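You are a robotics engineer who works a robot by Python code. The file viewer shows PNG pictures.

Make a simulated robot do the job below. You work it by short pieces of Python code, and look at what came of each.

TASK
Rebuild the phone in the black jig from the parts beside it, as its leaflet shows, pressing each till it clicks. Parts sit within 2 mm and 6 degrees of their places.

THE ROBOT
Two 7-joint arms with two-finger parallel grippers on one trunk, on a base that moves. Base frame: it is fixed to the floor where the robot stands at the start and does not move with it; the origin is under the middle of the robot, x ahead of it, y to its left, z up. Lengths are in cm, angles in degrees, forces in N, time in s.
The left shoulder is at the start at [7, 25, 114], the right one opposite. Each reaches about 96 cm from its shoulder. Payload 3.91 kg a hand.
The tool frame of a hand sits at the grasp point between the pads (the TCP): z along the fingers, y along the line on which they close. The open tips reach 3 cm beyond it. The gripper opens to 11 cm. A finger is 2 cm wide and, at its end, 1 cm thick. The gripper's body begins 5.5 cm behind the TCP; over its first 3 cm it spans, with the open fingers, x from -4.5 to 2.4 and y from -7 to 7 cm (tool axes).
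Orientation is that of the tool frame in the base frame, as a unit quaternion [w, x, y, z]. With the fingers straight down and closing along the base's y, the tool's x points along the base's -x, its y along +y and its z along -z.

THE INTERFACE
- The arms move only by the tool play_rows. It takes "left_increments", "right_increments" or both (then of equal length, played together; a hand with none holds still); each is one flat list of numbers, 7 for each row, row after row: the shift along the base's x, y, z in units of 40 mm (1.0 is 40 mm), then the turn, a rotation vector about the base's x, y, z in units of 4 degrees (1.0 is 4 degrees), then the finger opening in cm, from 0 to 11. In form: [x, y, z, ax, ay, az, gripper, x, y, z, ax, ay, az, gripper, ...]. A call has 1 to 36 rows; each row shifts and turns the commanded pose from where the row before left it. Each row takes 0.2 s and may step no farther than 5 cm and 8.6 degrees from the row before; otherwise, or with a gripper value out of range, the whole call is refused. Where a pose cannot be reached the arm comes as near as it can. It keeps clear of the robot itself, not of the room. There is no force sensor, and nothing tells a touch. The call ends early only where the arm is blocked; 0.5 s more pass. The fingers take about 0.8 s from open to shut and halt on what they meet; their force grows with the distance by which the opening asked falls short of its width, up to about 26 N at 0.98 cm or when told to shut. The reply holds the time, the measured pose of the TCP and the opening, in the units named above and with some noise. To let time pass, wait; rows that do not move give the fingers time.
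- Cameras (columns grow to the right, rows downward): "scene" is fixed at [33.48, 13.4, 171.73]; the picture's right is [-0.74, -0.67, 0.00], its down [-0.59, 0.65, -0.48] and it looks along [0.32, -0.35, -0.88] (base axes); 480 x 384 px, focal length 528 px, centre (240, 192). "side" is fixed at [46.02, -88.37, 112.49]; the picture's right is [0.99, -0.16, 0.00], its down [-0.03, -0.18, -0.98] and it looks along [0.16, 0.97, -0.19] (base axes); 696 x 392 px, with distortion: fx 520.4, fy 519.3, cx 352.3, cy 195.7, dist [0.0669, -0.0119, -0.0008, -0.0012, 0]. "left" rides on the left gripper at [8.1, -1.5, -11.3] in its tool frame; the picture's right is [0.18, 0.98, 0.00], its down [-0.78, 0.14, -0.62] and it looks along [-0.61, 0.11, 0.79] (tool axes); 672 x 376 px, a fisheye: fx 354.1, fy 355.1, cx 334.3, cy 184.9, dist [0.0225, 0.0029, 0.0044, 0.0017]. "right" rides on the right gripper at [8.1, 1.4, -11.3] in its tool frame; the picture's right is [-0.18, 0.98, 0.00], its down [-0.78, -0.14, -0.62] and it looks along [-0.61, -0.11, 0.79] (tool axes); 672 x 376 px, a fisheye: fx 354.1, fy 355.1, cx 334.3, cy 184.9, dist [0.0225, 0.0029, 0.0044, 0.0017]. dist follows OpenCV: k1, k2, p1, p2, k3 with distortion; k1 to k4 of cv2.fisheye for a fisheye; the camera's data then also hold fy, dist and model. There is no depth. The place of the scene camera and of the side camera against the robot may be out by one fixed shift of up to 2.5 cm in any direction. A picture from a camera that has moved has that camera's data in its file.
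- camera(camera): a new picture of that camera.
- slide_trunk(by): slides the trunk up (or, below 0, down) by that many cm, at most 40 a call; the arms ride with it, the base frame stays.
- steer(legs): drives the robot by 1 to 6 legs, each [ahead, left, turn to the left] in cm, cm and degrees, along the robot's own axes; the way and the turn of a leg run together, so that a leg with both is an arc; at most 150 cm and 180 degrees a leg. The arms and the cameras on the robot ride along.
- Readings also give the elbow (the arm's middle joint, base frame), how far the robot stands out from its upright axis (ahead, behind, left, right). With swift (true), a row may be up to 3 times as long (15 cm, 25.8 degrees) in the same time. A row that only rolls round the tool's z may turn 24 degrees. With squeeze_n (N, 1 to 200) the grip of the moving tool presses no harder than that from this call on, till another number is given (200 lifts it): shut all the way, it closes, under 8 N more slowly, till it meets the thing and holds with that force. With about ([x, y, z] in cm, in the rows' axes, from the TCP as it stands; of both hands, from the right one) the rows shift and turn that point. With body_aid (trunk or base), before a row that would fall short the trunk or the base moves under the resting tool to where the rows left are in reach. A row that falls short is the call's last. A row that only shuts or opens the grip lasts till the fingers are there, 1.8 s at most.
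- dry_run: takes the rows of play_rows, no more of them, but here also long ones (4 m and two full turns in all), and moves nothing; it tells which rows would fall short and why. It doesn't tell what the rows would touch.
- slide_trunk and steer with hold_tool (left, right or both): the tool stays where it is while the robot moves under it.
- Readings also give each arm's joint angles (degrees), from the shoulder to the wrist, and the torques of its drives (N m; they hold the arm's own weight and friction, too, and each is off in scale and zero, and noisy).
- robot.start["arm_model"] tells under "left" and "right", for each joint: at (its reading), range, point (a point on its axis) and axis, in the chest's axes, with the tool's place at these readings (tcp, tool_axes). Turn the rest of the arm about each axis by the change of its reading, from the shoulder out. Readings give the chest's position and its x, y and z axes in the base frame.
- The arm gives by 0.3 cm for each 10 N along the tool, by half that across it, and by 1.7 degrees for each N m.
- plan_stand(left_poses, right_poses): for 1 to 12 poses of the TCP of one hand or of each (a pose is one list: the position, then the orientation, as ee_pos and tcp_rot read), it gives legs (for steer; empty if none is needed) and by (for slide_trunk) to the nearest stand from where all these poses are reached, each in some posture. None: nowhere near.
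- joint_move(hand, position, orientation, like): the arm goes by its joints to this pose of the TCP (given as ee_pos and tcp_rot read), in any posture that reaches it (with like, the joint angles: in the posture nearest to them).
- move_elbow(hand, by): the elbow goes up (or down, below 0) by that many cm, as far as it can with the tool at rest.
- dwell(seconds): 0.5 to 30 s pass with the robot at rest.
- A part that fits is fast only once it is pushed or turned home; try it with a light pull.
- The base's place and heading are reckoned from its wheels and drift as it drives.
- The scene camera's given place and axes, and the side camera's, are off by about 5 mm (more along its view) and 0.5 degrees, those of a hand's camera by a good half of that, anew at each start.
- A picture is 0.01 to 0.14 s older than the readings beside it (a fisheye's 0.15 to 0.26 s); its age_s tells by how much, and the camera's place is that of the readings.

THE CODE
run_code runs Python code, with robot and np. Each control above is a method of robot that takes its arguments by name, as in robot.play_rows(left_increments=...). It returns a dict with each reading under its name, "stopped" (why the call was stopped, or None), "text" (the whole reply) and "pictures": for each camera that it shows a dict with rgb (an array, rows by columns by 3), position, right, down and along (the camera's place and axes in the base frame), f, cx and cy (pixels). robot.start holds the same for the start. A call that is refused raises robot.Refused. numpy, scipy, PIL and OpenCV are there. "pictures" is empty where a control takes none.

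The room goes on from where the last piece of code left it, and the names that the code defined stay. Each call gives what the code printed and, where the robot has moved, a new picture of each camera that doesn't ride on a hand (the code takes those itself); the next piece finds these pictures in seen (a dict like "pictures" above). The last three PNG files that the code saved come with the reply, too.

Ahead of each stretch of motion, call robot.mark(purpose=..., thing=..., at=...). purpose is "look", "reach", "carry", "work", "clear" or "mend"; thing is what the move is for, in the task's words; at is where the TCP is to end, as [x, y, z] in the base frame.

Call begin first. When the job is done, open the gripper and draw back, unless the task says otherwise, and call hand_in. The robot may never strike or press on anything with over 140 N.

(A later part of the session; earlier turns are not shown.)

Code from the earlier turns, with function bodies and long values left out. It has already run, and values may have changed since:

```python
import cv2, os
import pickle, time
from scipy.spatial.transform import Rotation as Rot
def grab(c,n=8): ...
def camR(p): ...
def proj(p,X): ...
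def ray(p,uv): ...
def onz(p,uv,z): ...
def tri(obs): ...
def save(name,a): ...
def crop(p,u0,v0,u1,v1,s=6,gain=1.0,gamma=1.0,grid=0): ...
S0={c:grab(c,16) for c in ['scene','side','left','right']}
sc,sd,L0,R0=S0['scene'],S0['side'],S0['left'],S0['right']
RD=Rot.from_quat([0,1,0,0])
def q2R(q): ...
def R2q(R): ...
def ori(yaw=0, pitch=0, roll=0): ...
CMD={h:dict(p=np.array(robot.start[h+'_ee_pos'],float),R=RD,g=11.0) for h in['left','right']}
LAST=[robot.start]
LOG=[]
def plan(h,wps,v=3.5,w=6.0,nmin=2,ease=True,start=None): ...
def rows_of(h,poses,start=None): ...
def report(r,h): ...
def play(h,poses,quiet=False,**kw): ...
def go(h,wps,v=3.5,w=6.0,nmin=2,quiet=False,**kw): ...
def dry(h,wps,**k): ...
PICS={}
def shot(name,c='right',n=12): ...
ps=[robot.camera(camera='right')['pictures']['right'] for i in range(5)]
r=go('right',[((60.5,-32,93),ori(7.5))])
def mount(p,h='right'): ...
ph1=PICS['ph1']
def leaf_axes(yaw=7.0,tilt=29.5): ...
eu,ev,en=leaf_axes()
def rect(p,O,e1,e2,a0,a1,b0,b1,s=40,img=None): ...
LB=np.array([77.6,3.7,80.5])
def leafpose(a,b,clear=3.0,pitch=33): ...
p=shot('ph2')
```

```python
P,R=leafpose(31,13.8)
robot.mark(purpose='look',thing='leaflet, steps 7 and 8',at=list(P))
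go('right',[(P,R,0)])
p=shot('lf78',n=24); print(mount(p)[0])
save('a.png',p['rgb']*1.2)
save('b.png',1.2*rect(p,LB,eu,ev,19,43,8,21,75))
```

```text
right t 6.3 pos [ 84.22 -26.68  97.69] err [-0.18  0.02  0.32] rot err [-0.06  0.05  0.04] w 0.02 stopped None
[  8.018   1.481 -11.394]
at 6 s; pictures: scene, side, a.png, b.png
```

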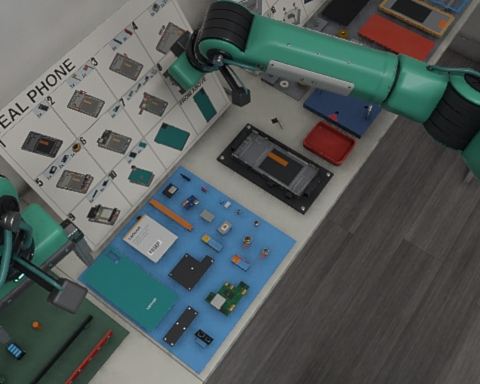

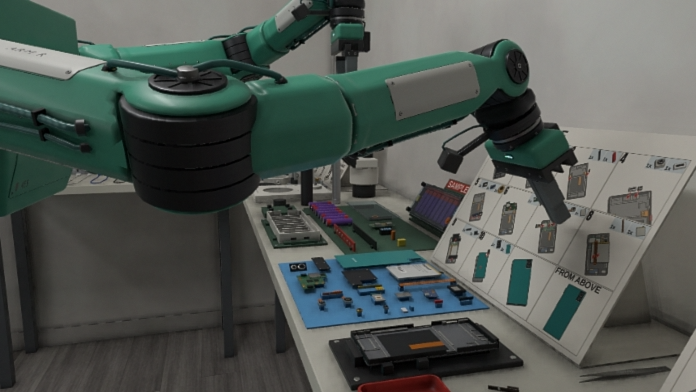

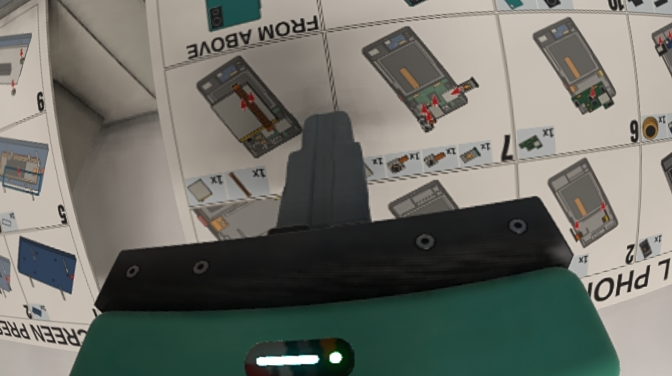

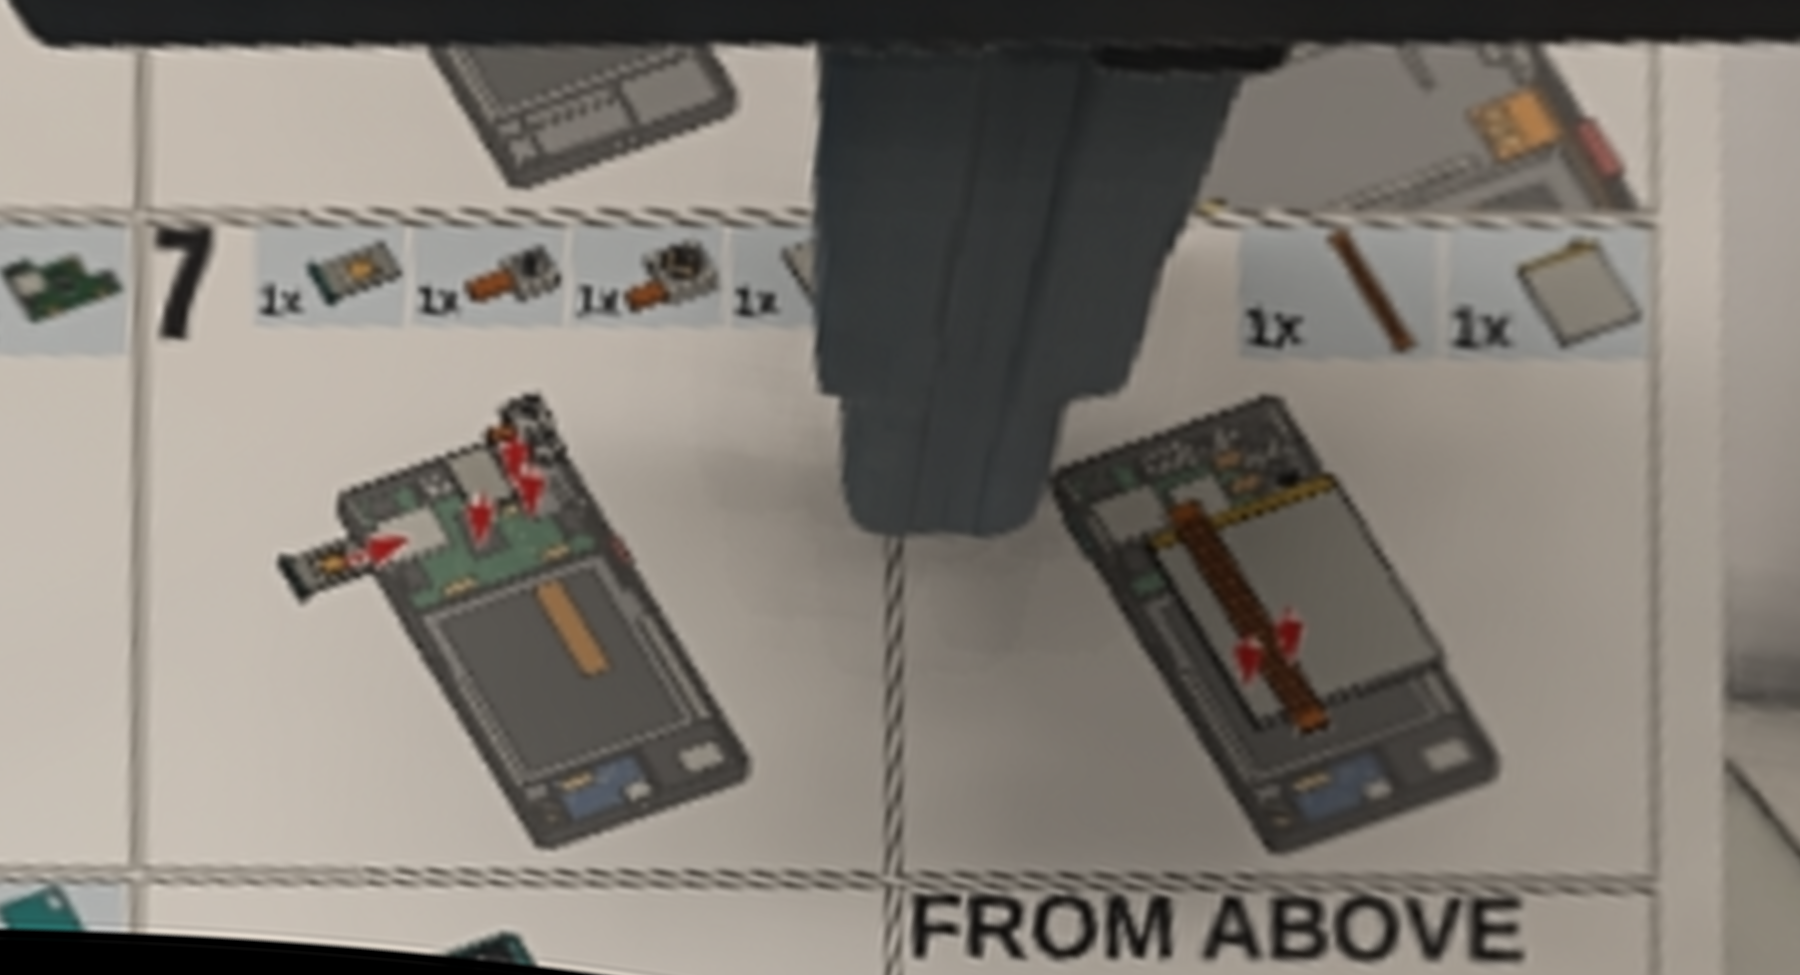

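```python
P,R=leafpose(30.5,22.0,2.2)
robot.mark(purpose='look',thing='leaflet, steps 3 and 4',at=list(P))
go('right',[(P,R,0)])
p=shot('lf34',n=24); print(mount(p)[0])
save('a.png',1.3*rect(p,LB,eu,ev,20,42,17,28,85))
P,R=leafpose(10.8,22.0,2.2)
robot.mark(purpose='look',thing='leaflet, steps 1 and 2',at=list(P))
go('right',[(P,R,0)])
p=shot('lf12',n=24); print(mount(p)[0])
save('b.png',1.3*rect(p,LB,eu,ev,0,22,17,28,85))
```

```text
right t 7.7 pos [ 88.7  -25.56 104.4 ] err [-0.34  0.06  0.28] rot err [-0.11  0.19 -0.22] w 0.02 stopped None
[  8.124   1.332 -11.305]
right t 10.4 pos [ 86.37  -6.03 104.23] err [-0.27  0.04  0.11] rot err [0.05 0.06 0.07] w 0.02 stopped None
[  7.976   1.46  -11.484]
at 10 s; pictures: scene, side, a.png, b.png
```

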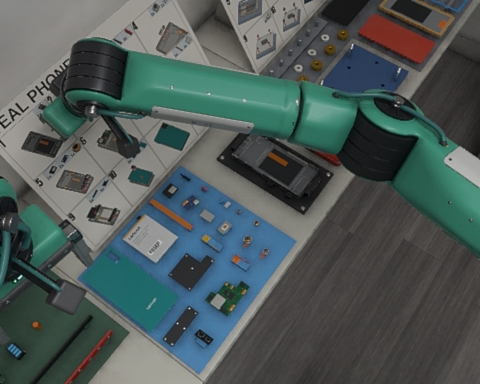

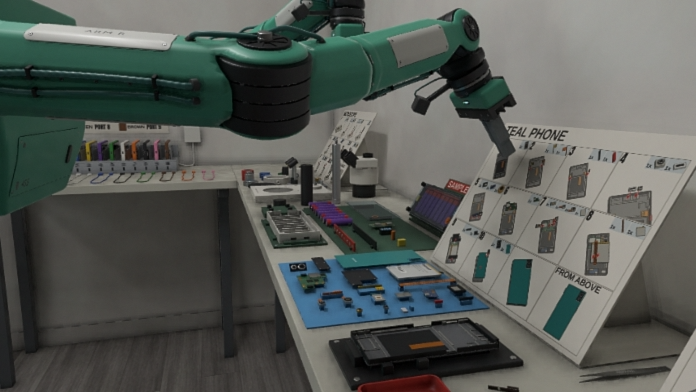

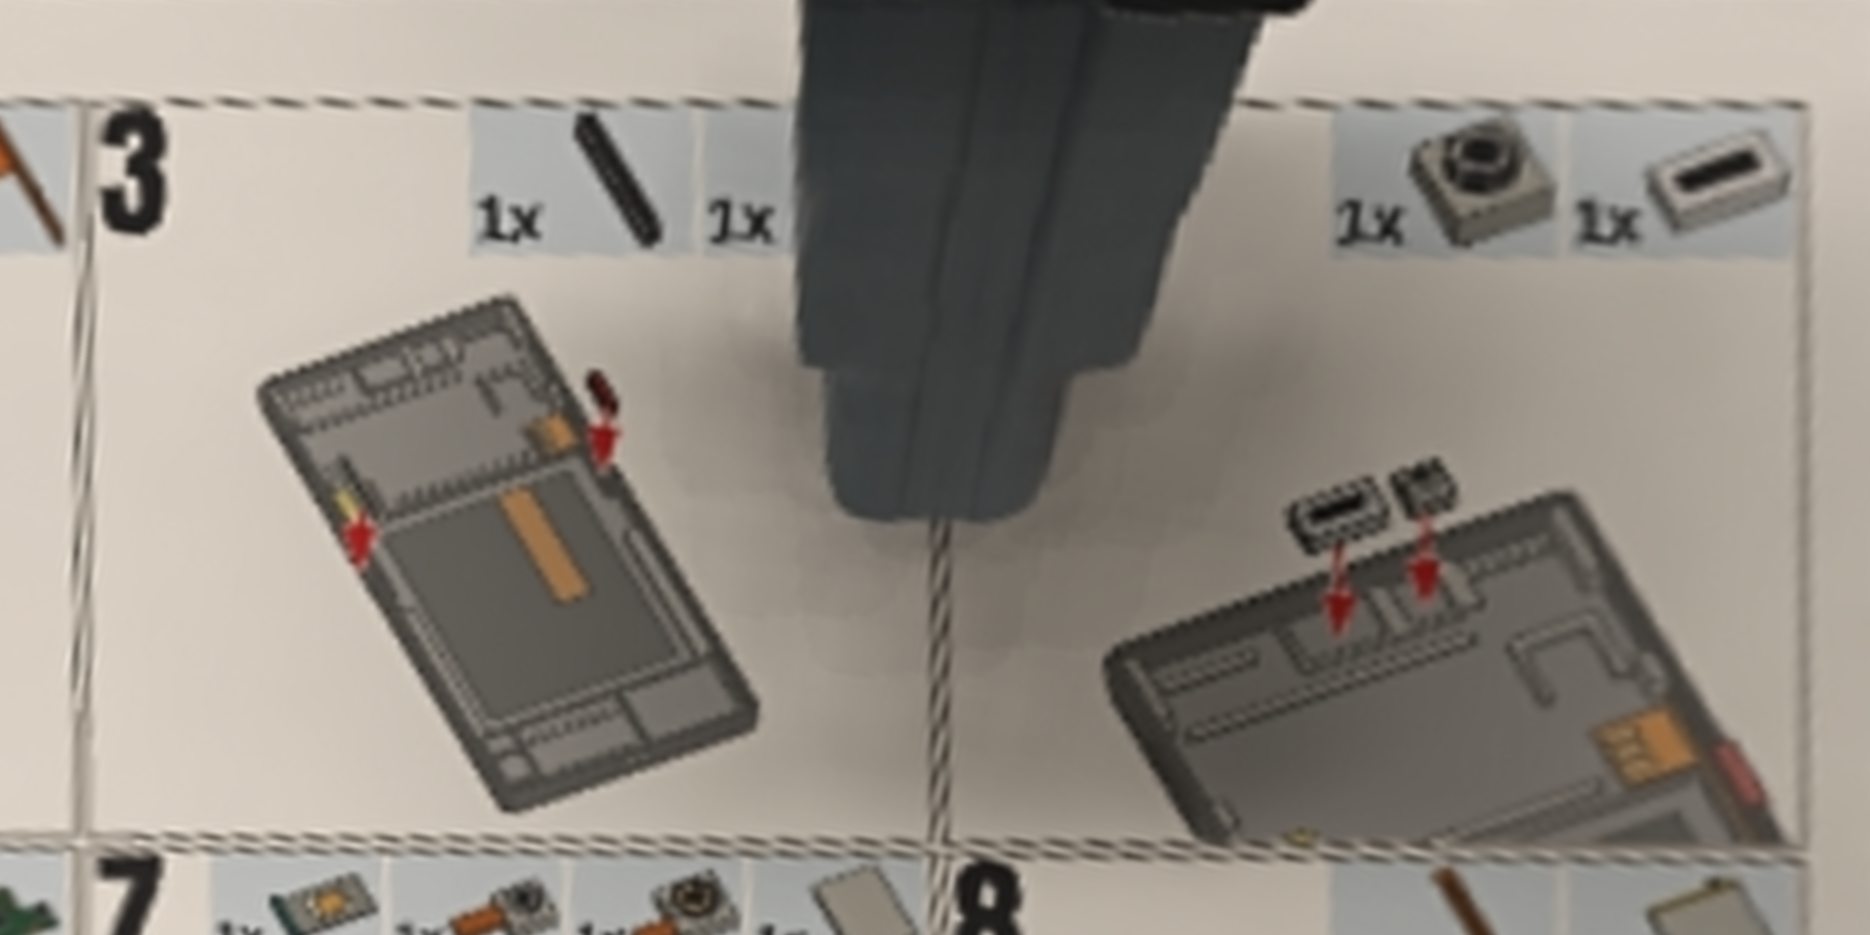

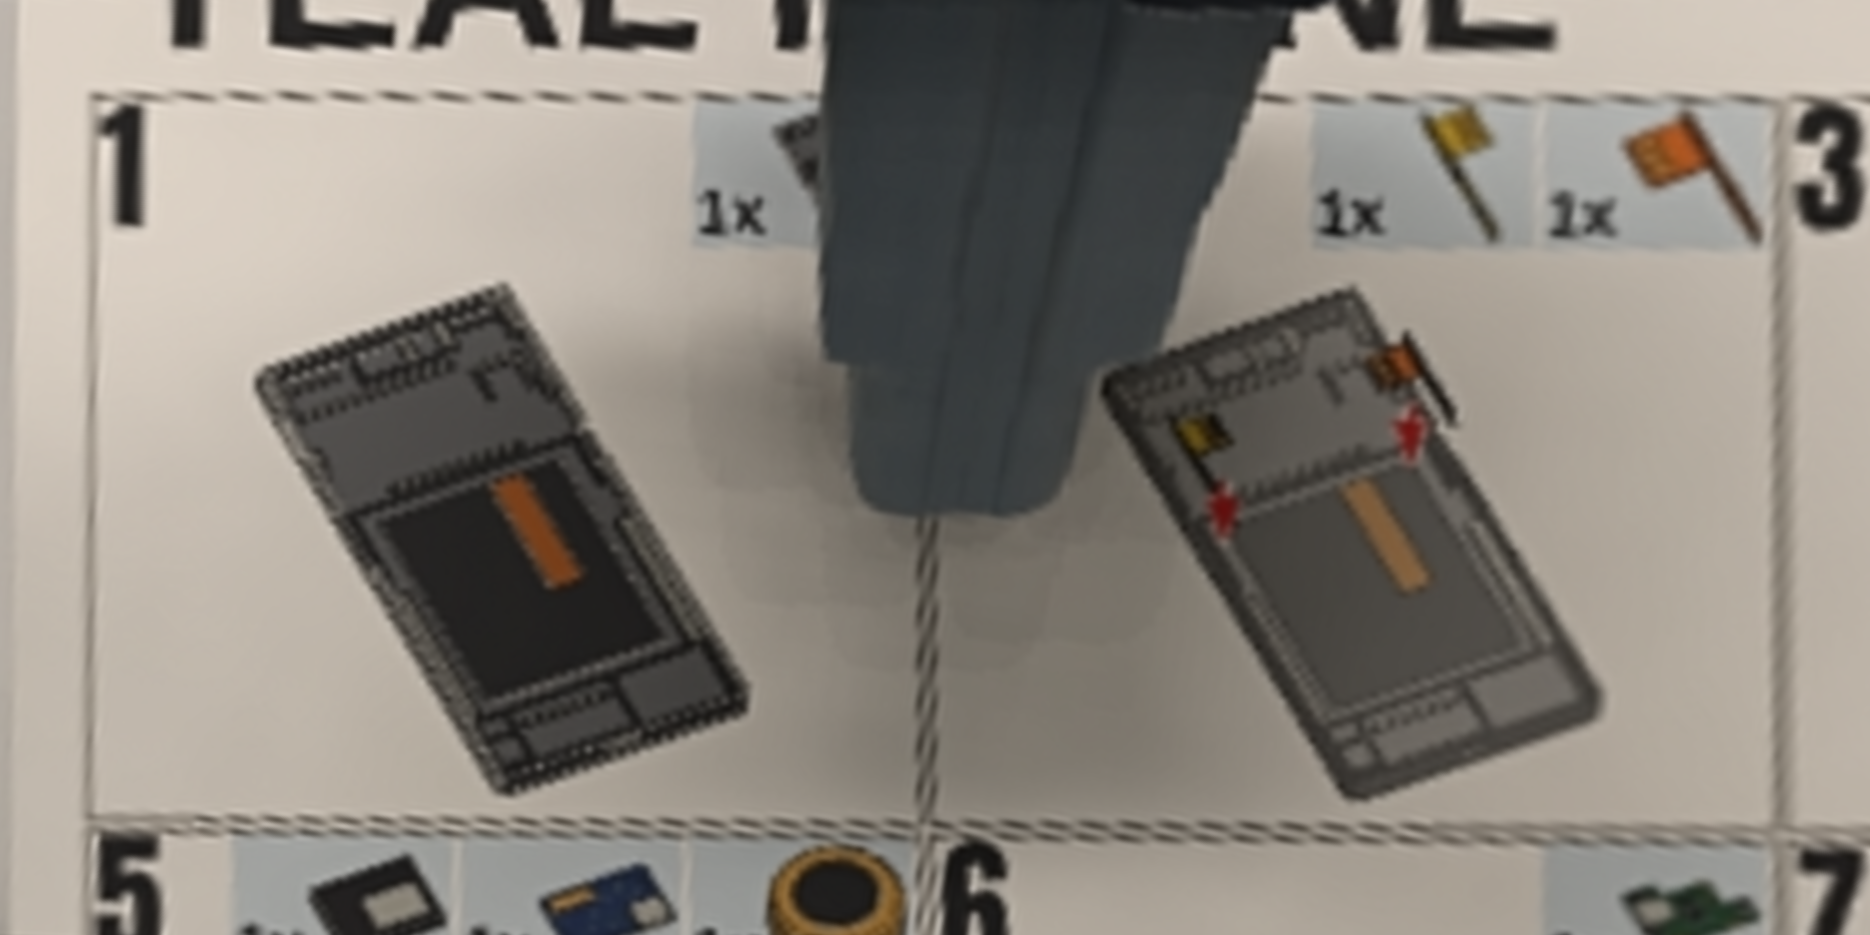

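```python
P,R=leafpose(10.3,13.6,2.0)
robot.mark(purpose='look',thing='leaflet, steps 5 and 6',at=list(P))
go('right',[(P,R,0)])
p=shot('lf56',n=24); print(mount(p)[0])
save('a.png',1.3*rect(p,LB,eu,ev,0,22,8.5,19.5,85))
P,R=leafpose(10.5,5.0,2.0)
robot.mark(purpose='look',thing='leaflet, steps 9 and 10',at=list(P))
go('right',[(P,R,0)])
p=shot('lf910',n=24); print(mount(p)[0])
save('b.png',1.3*rect(p,LB,eu,ev,0,22,0,11,85))
save('c.png',1.2*p['rgb'])
```

```text
right t 12.0 pos [82.34 -5.9  96.84] err [-0.3   0.16  0.13] rot err [0.05 0.06 0.07] w 0.02 stopped None
[  8.141   1.314 -11.448]
right t 13.5 pos [78.07 -6.8  89.32] err [-0.39 -0.03  0.1 ] rot err [0.05 0.06 0.07] w 0.02 stopped None
[  7.971   1.417 -11.446]
at 13 s; pictures: scene, side, a.png, b.png, c.png
```

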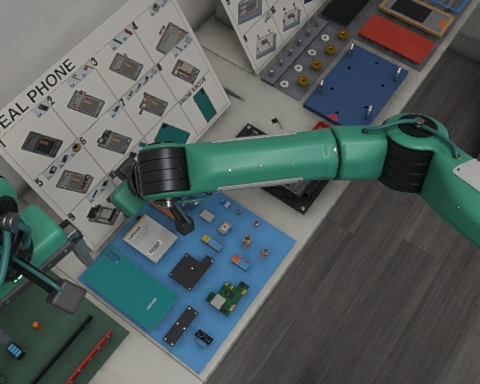

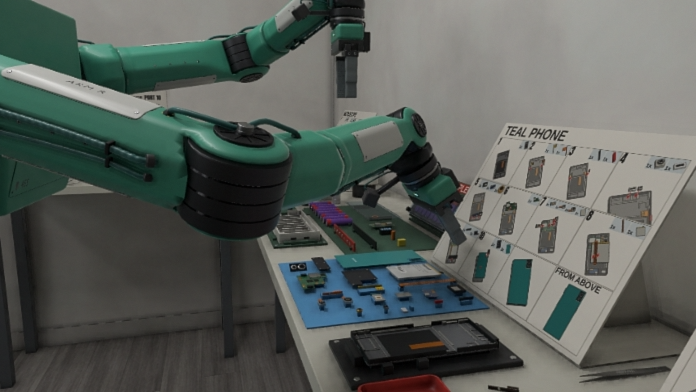

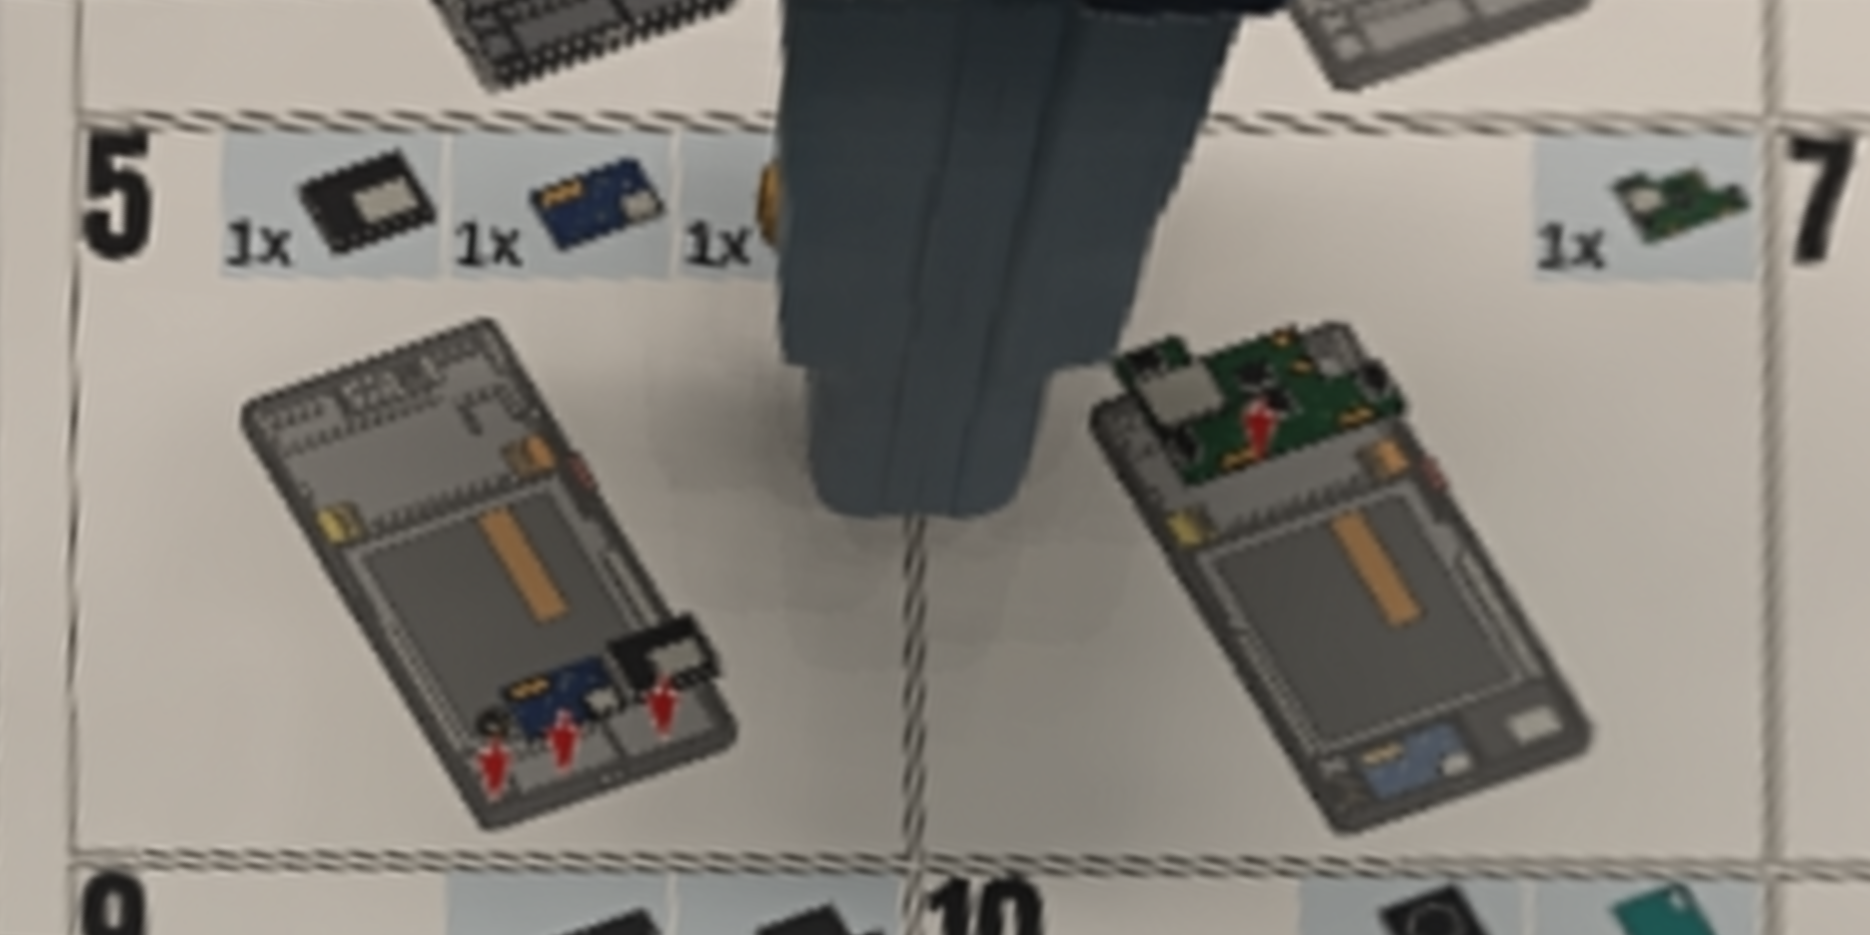

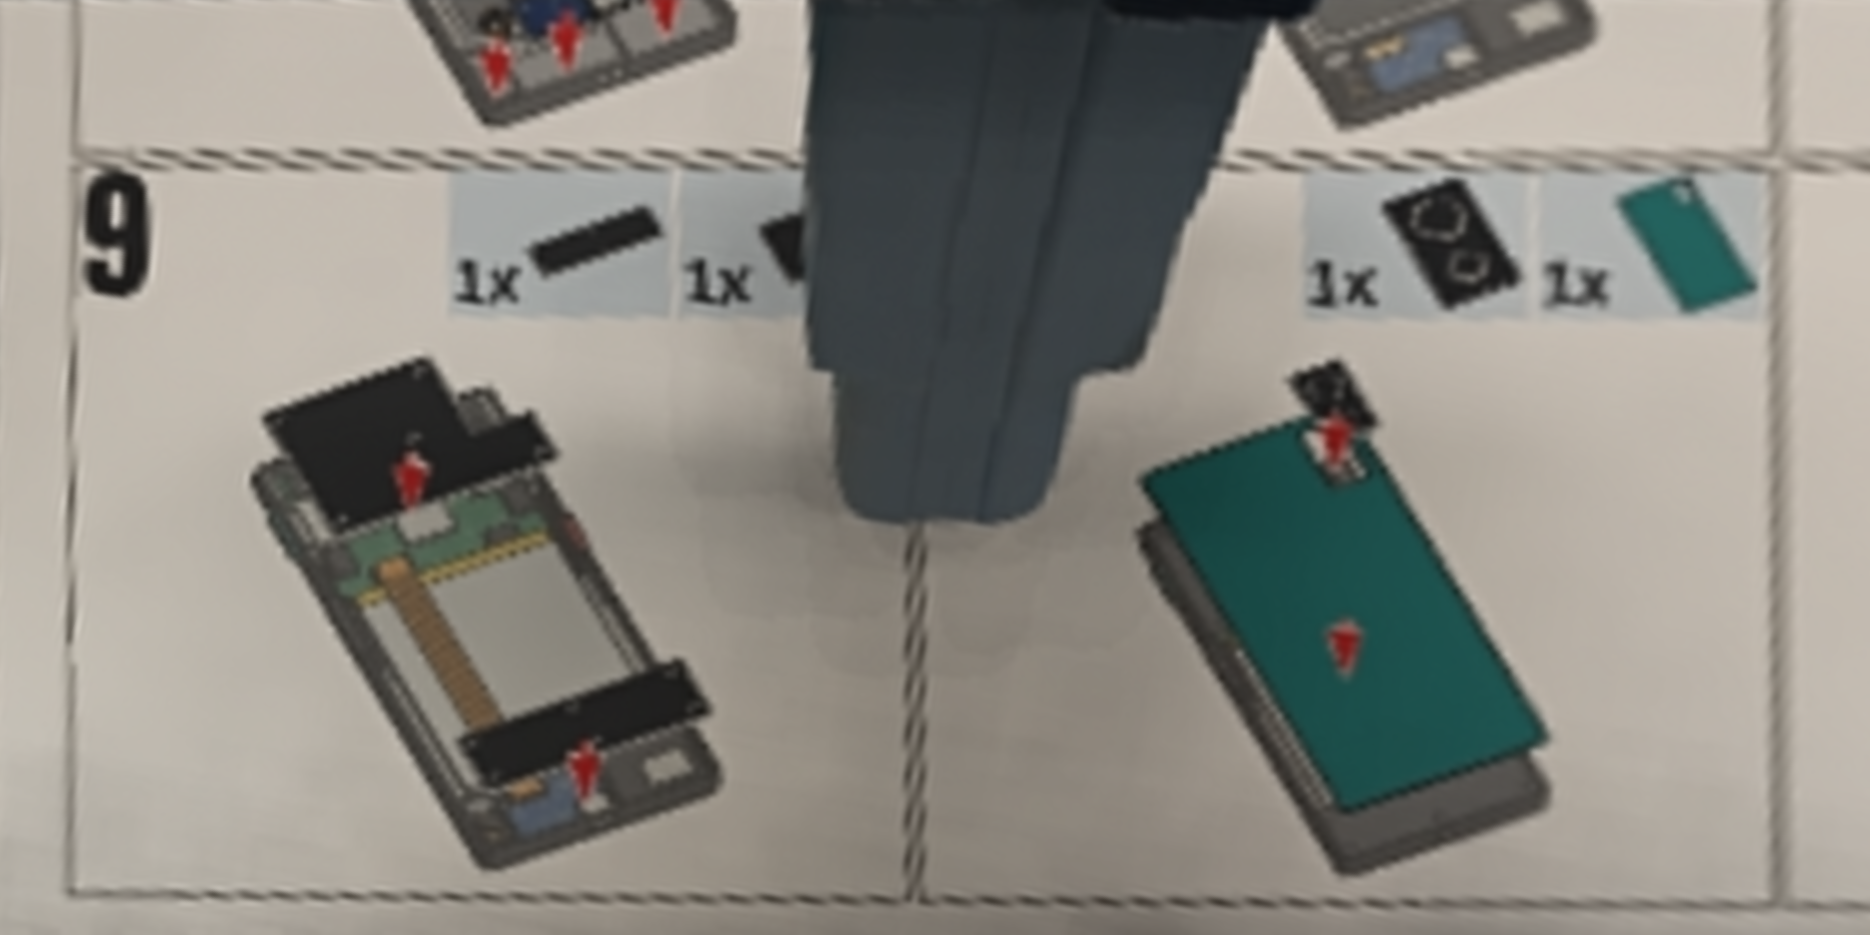

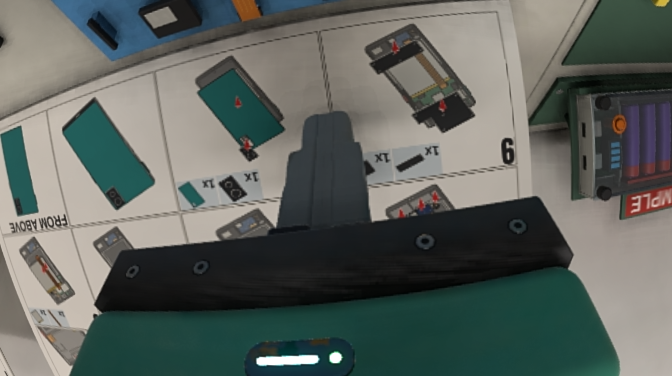

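```python
m0=np.array([8.1,1.4,-11.3])
for n in ['ph1','ph2','lf78','lf34','lf12','lf56','lf910']:
    p=PICS[n]; c=p['cmd']
    Rc=camR(p)@c['R'].as_matrix()
    if n=='ph1': Rref=Rc
    print(n,'cam-cmd',(p['position']-c['p']-c['R'].apply(m0)).round(3),'read-cmd',(np.array(p['last']['right_ee_pos'])-c['p']).round(2),'rot',np.degrees(Rot.from_matrix(Rc@Rref.T).as_rotvec()).round(2), p['last']['chest position'],p['last']['robot x, y, heading'])
print('start',(R0['position']-np.array(robot.start['right_ee_pos'])-RD.apply(m0)).round(3))
```

```text
ph1 cam-cmd [-0.267  0.119  0.28 ] read-cmd [-0.26 -0.09  0.09] rot [0. 0. 0.] [0.45, -0.05, 114.35] [-0.12, 0.01, 0.1]
ph2 cam-cmd [-0.24  -0.022  0.23 ] read-cmd [-0.21  0.04  0.2 ] rot [ 0.03 -0.13 -0.1 ] [0.46, -0.04, 114.35] [-0.12, 0.01, 0.1]
lf78 cam-cmd [-0.166  0.096  0.45 ] read-cmd [-0.18  0.02  0.32] rot [-0.08 -0.14  0.02] [0.5, -0.01, 114.35] [-0.12, 0.01, 0.1]
lf34 cam-cmd [-0.334  0.053  0.317] read-cmd [-0.34  0.06  0.28] rot [-0.1  -0.16  0.01] [0.62, -0.04, 114.47] [-0.12, 0.01, 0.1]
lf12 cam-cmd [-0.264  0.08   0.347] read-cmd [-0.27  0.04  0.11] rot [-0.1  -0.17  0.03] [0.72, 0.05, 114.47] [-0.12, 0.01, 0.1]
lf56 cam-cmd [-0.4    0.037  0.247] read-cmd [-0.3   0.16  0.13] rot [-0.01 -0.22  0.05] [0.7, 0.05, 114.47] [-0.12, 0.01, 0.1]
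lf910 cam-cmd [-0.361 -0.029  0.302] read-cmd [-0.39 -0.03  0.1 ] rot [-0.07 -0.06  0.08] [0.69, 0.04, 114.44] [-0.12, 0.01, 0.1]
start [-0.12 -0.13  0.16]
at 13 s; pictures: none, as the robot has not moved
```

```python
robot.mark(purpose='look',thing='parts on the mat',at=[72.5,-11,89])
go('right',[((72.5,-11,89),ori(7),11)])
p=shot('m1',n=16)
save('a.png',crop(p,120,0,560,240,4,1.2,grid=20))
robot.mark(purpose='reach',thing='yellow flex',at=[61.5,-12,88])
go('right',[((61.5,-12,88),ori(7),11)])
p=shot('m2',n=16)
save('b.png',crop(p,120,0,560,240,4,1.2,grid=20))
```

```text
right t 15.4 pos [ 72.14 -11.07  89.25] err [-0.36 -0.07  0.25] rot err [0.1  0.24 0.11] w 10.99 stopped None
right t 17.7 pos [ 61.16 -11.93  88.29] err [-0.34  0.07  0.29] rot err [0.11 0.12 0.11] w 10.99 stopped None
at 18 s; pictures: scene, side, a.png, b.png
```

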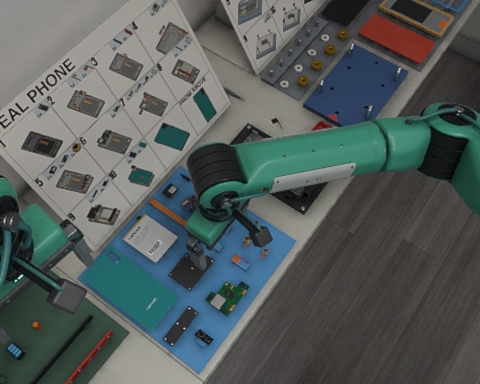

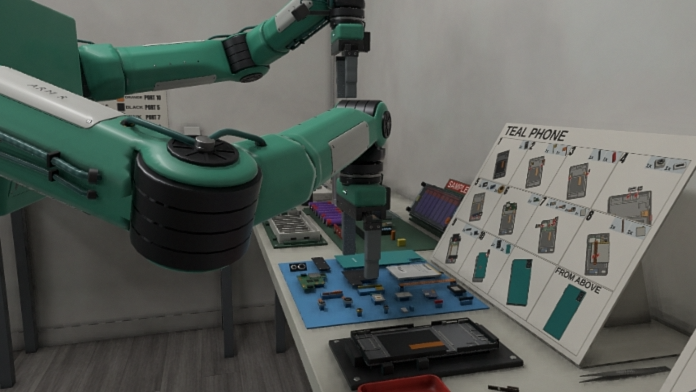

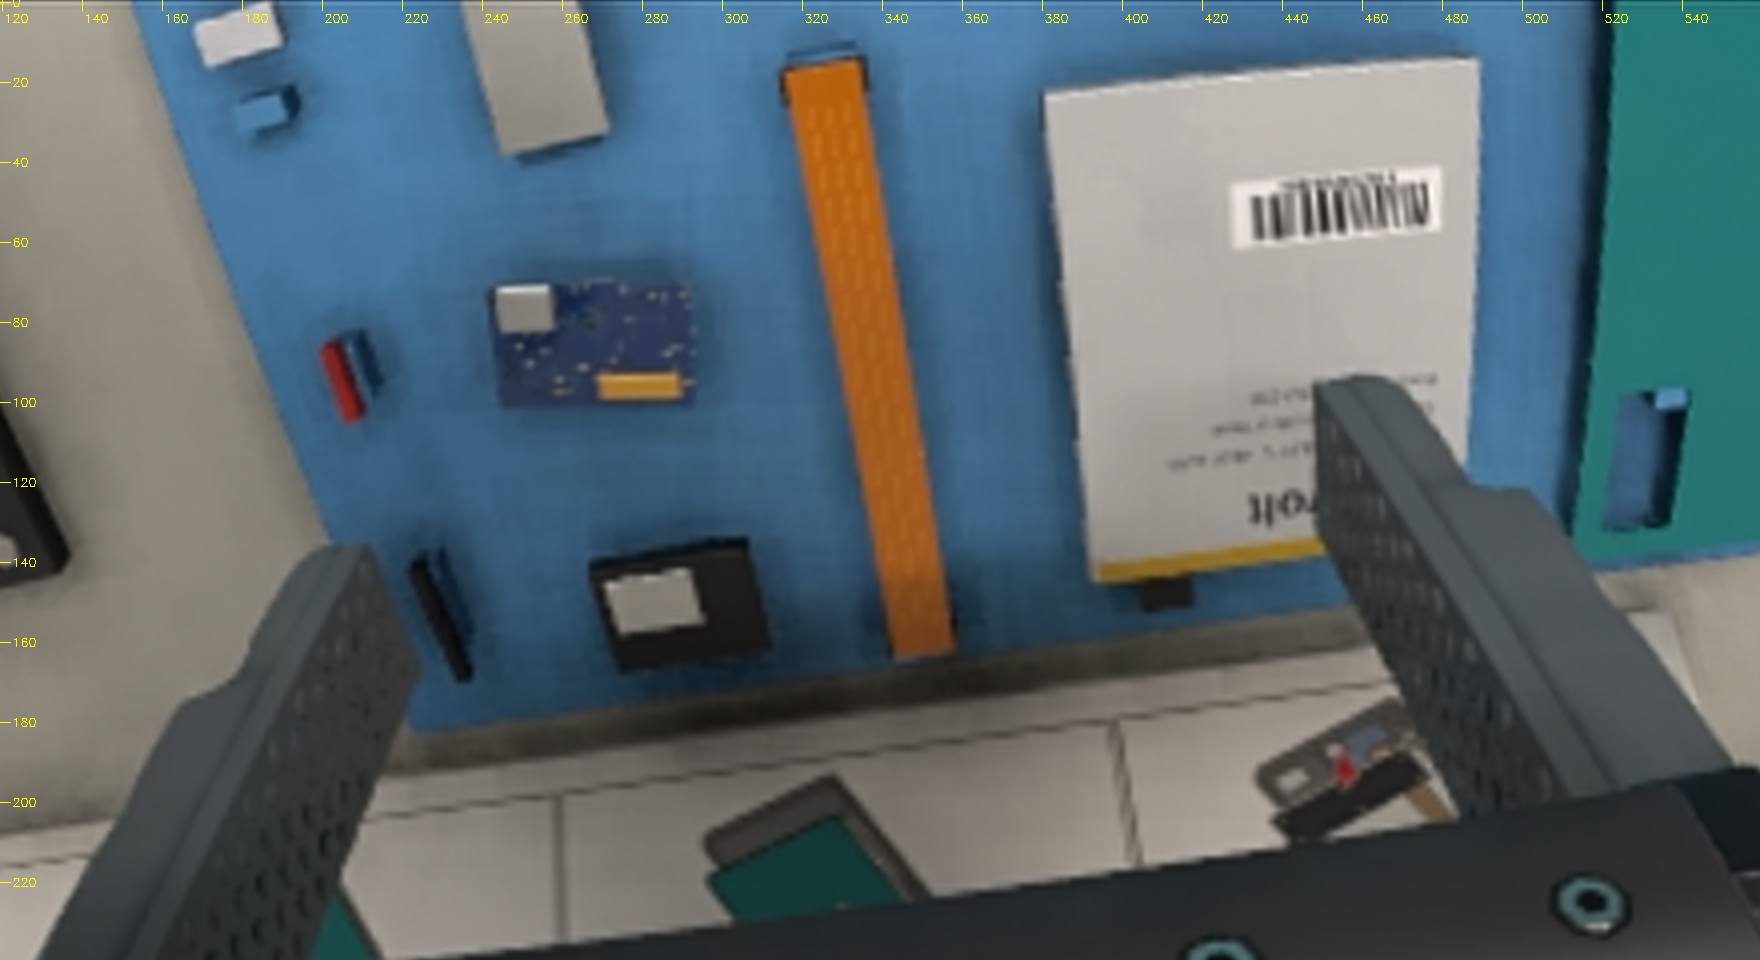

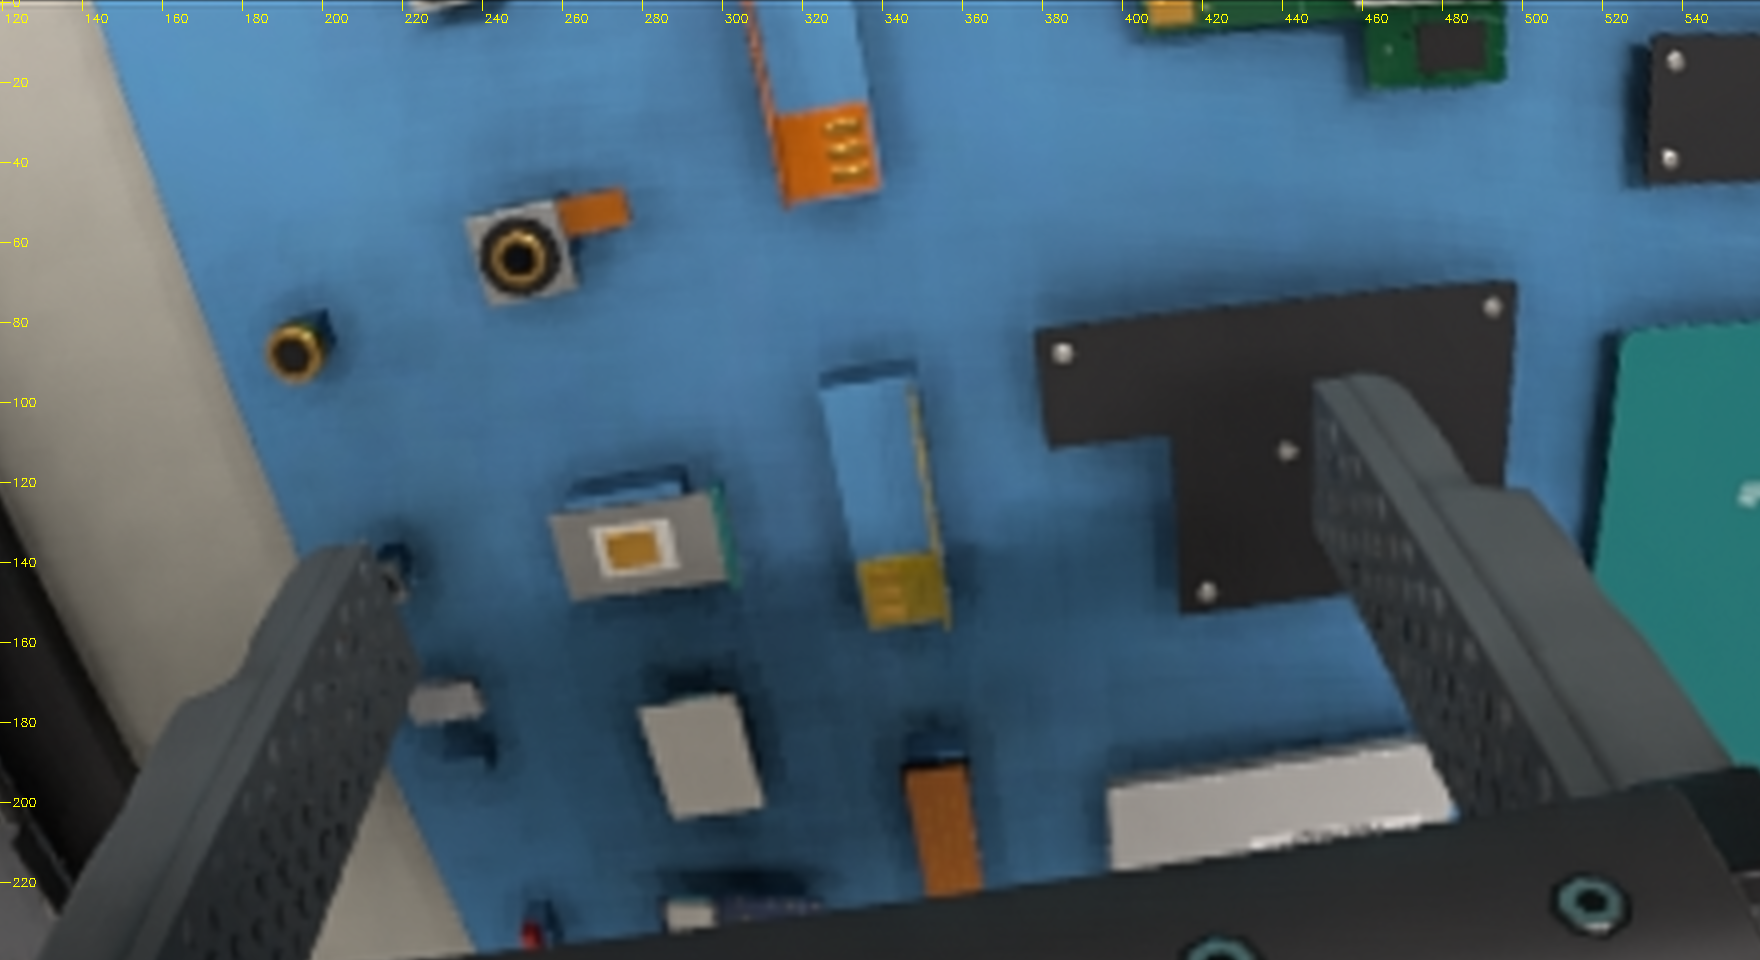

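```python
# mean given mount (tool frame)
names=['ph1','ph2','lf78','lf34','lf12','lf56','lf910','m1','m2']
Ms=[mount(PICS[n]) for n in names]
Mt=np.mean([m[0] for m in Ms],0); MR=np.mean([m[1] for m in Ms],0); u,s,vt=np.linalg.svd(MR); MR=u@vt
print(Mt,MR)
def toolcam(t=None,R=None):
    q=dict(PICS['m2']); R=MR if R is None else R
    q.update(position=np.array(Mt if t is None else t,float),right=R[0],down=R[1],along=R[2]); return q
def draw(a,uv,u0,v0,s,col=(255,0,0),closed=False,dots=False):
    P=((np.asarray(uv)-[u0,v0]+.5)*s-.5)
    if dots:
        for q in P.reshape(-1,2): cv2.drawMarker(a,tuple(int(round(x)) for x in q),col,cv2.MARKER_CROSS,9,1)
    else: cv2.polylines(a,[np.round(P*16).astype(np.int32)],closed,col,1,cv2.LINE_AA,4)
    return a
def finger_lines(w):
    L=[]
    for sg in(1,-1):
        y0=sg*w/2;y1=sg*(w/2+1)
        L+=[[(1,y0,3),(1,y1,3),(-1,y1,3),(-1,y0,3),(1,y0,3)],[(1,y0,3),(1,y0,-1),(1,y0,-5)],[(-1,y0,3),(-1,y0,-1),(-1,y0,-5)],[(1,y1,3),(1,y1,0)]]
    return [np.array(l,float) for l in L]
tc=toolcam()
tiles=[]
for n,w,(u0,v0) in[('m1',11,(170,120)),('lf910',0,(290,95)),('m1',11,(430,80))]:
    a=crop(PICS[n],u0,v0,u0+75,v0+90,8,1.6,grid=10)
    for l in finger_lines(w): draw(a,proj(tc,l),u0,v0,8)
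    tiles.append(a)
save('a.png',np.hstack(tiles))
tiles=[]
for n,w,(u0,v0) in[('ph2',11,(170,120)),('lf910',0,(290,95)),('ph1',11,(430,80))]:
    tiles.append(crop(PICS[n],u0,v0,u0+75,v0+90,8,1.8,grid=10))
save('b.png',np.hstack(tiles))
s1=grab('side',8); PICS['side_m2']=s1
save('c.png',crop(s1,330,190,410,300,10,1.6,grid=10))
```

```text
[  8.05622222   1.42177778 -11.418     ] [[-1.78403174e-01  9.83957435e-01  2.72739873e-04]
 [-7.76360943e-01 -1.40593158e-01 -6.14408048e-01]
 [-6.04513022e-01 -1.09824090e-01  7.88988387e-01]]
at 18 s; pictures: a.png, b.png, c.png
```

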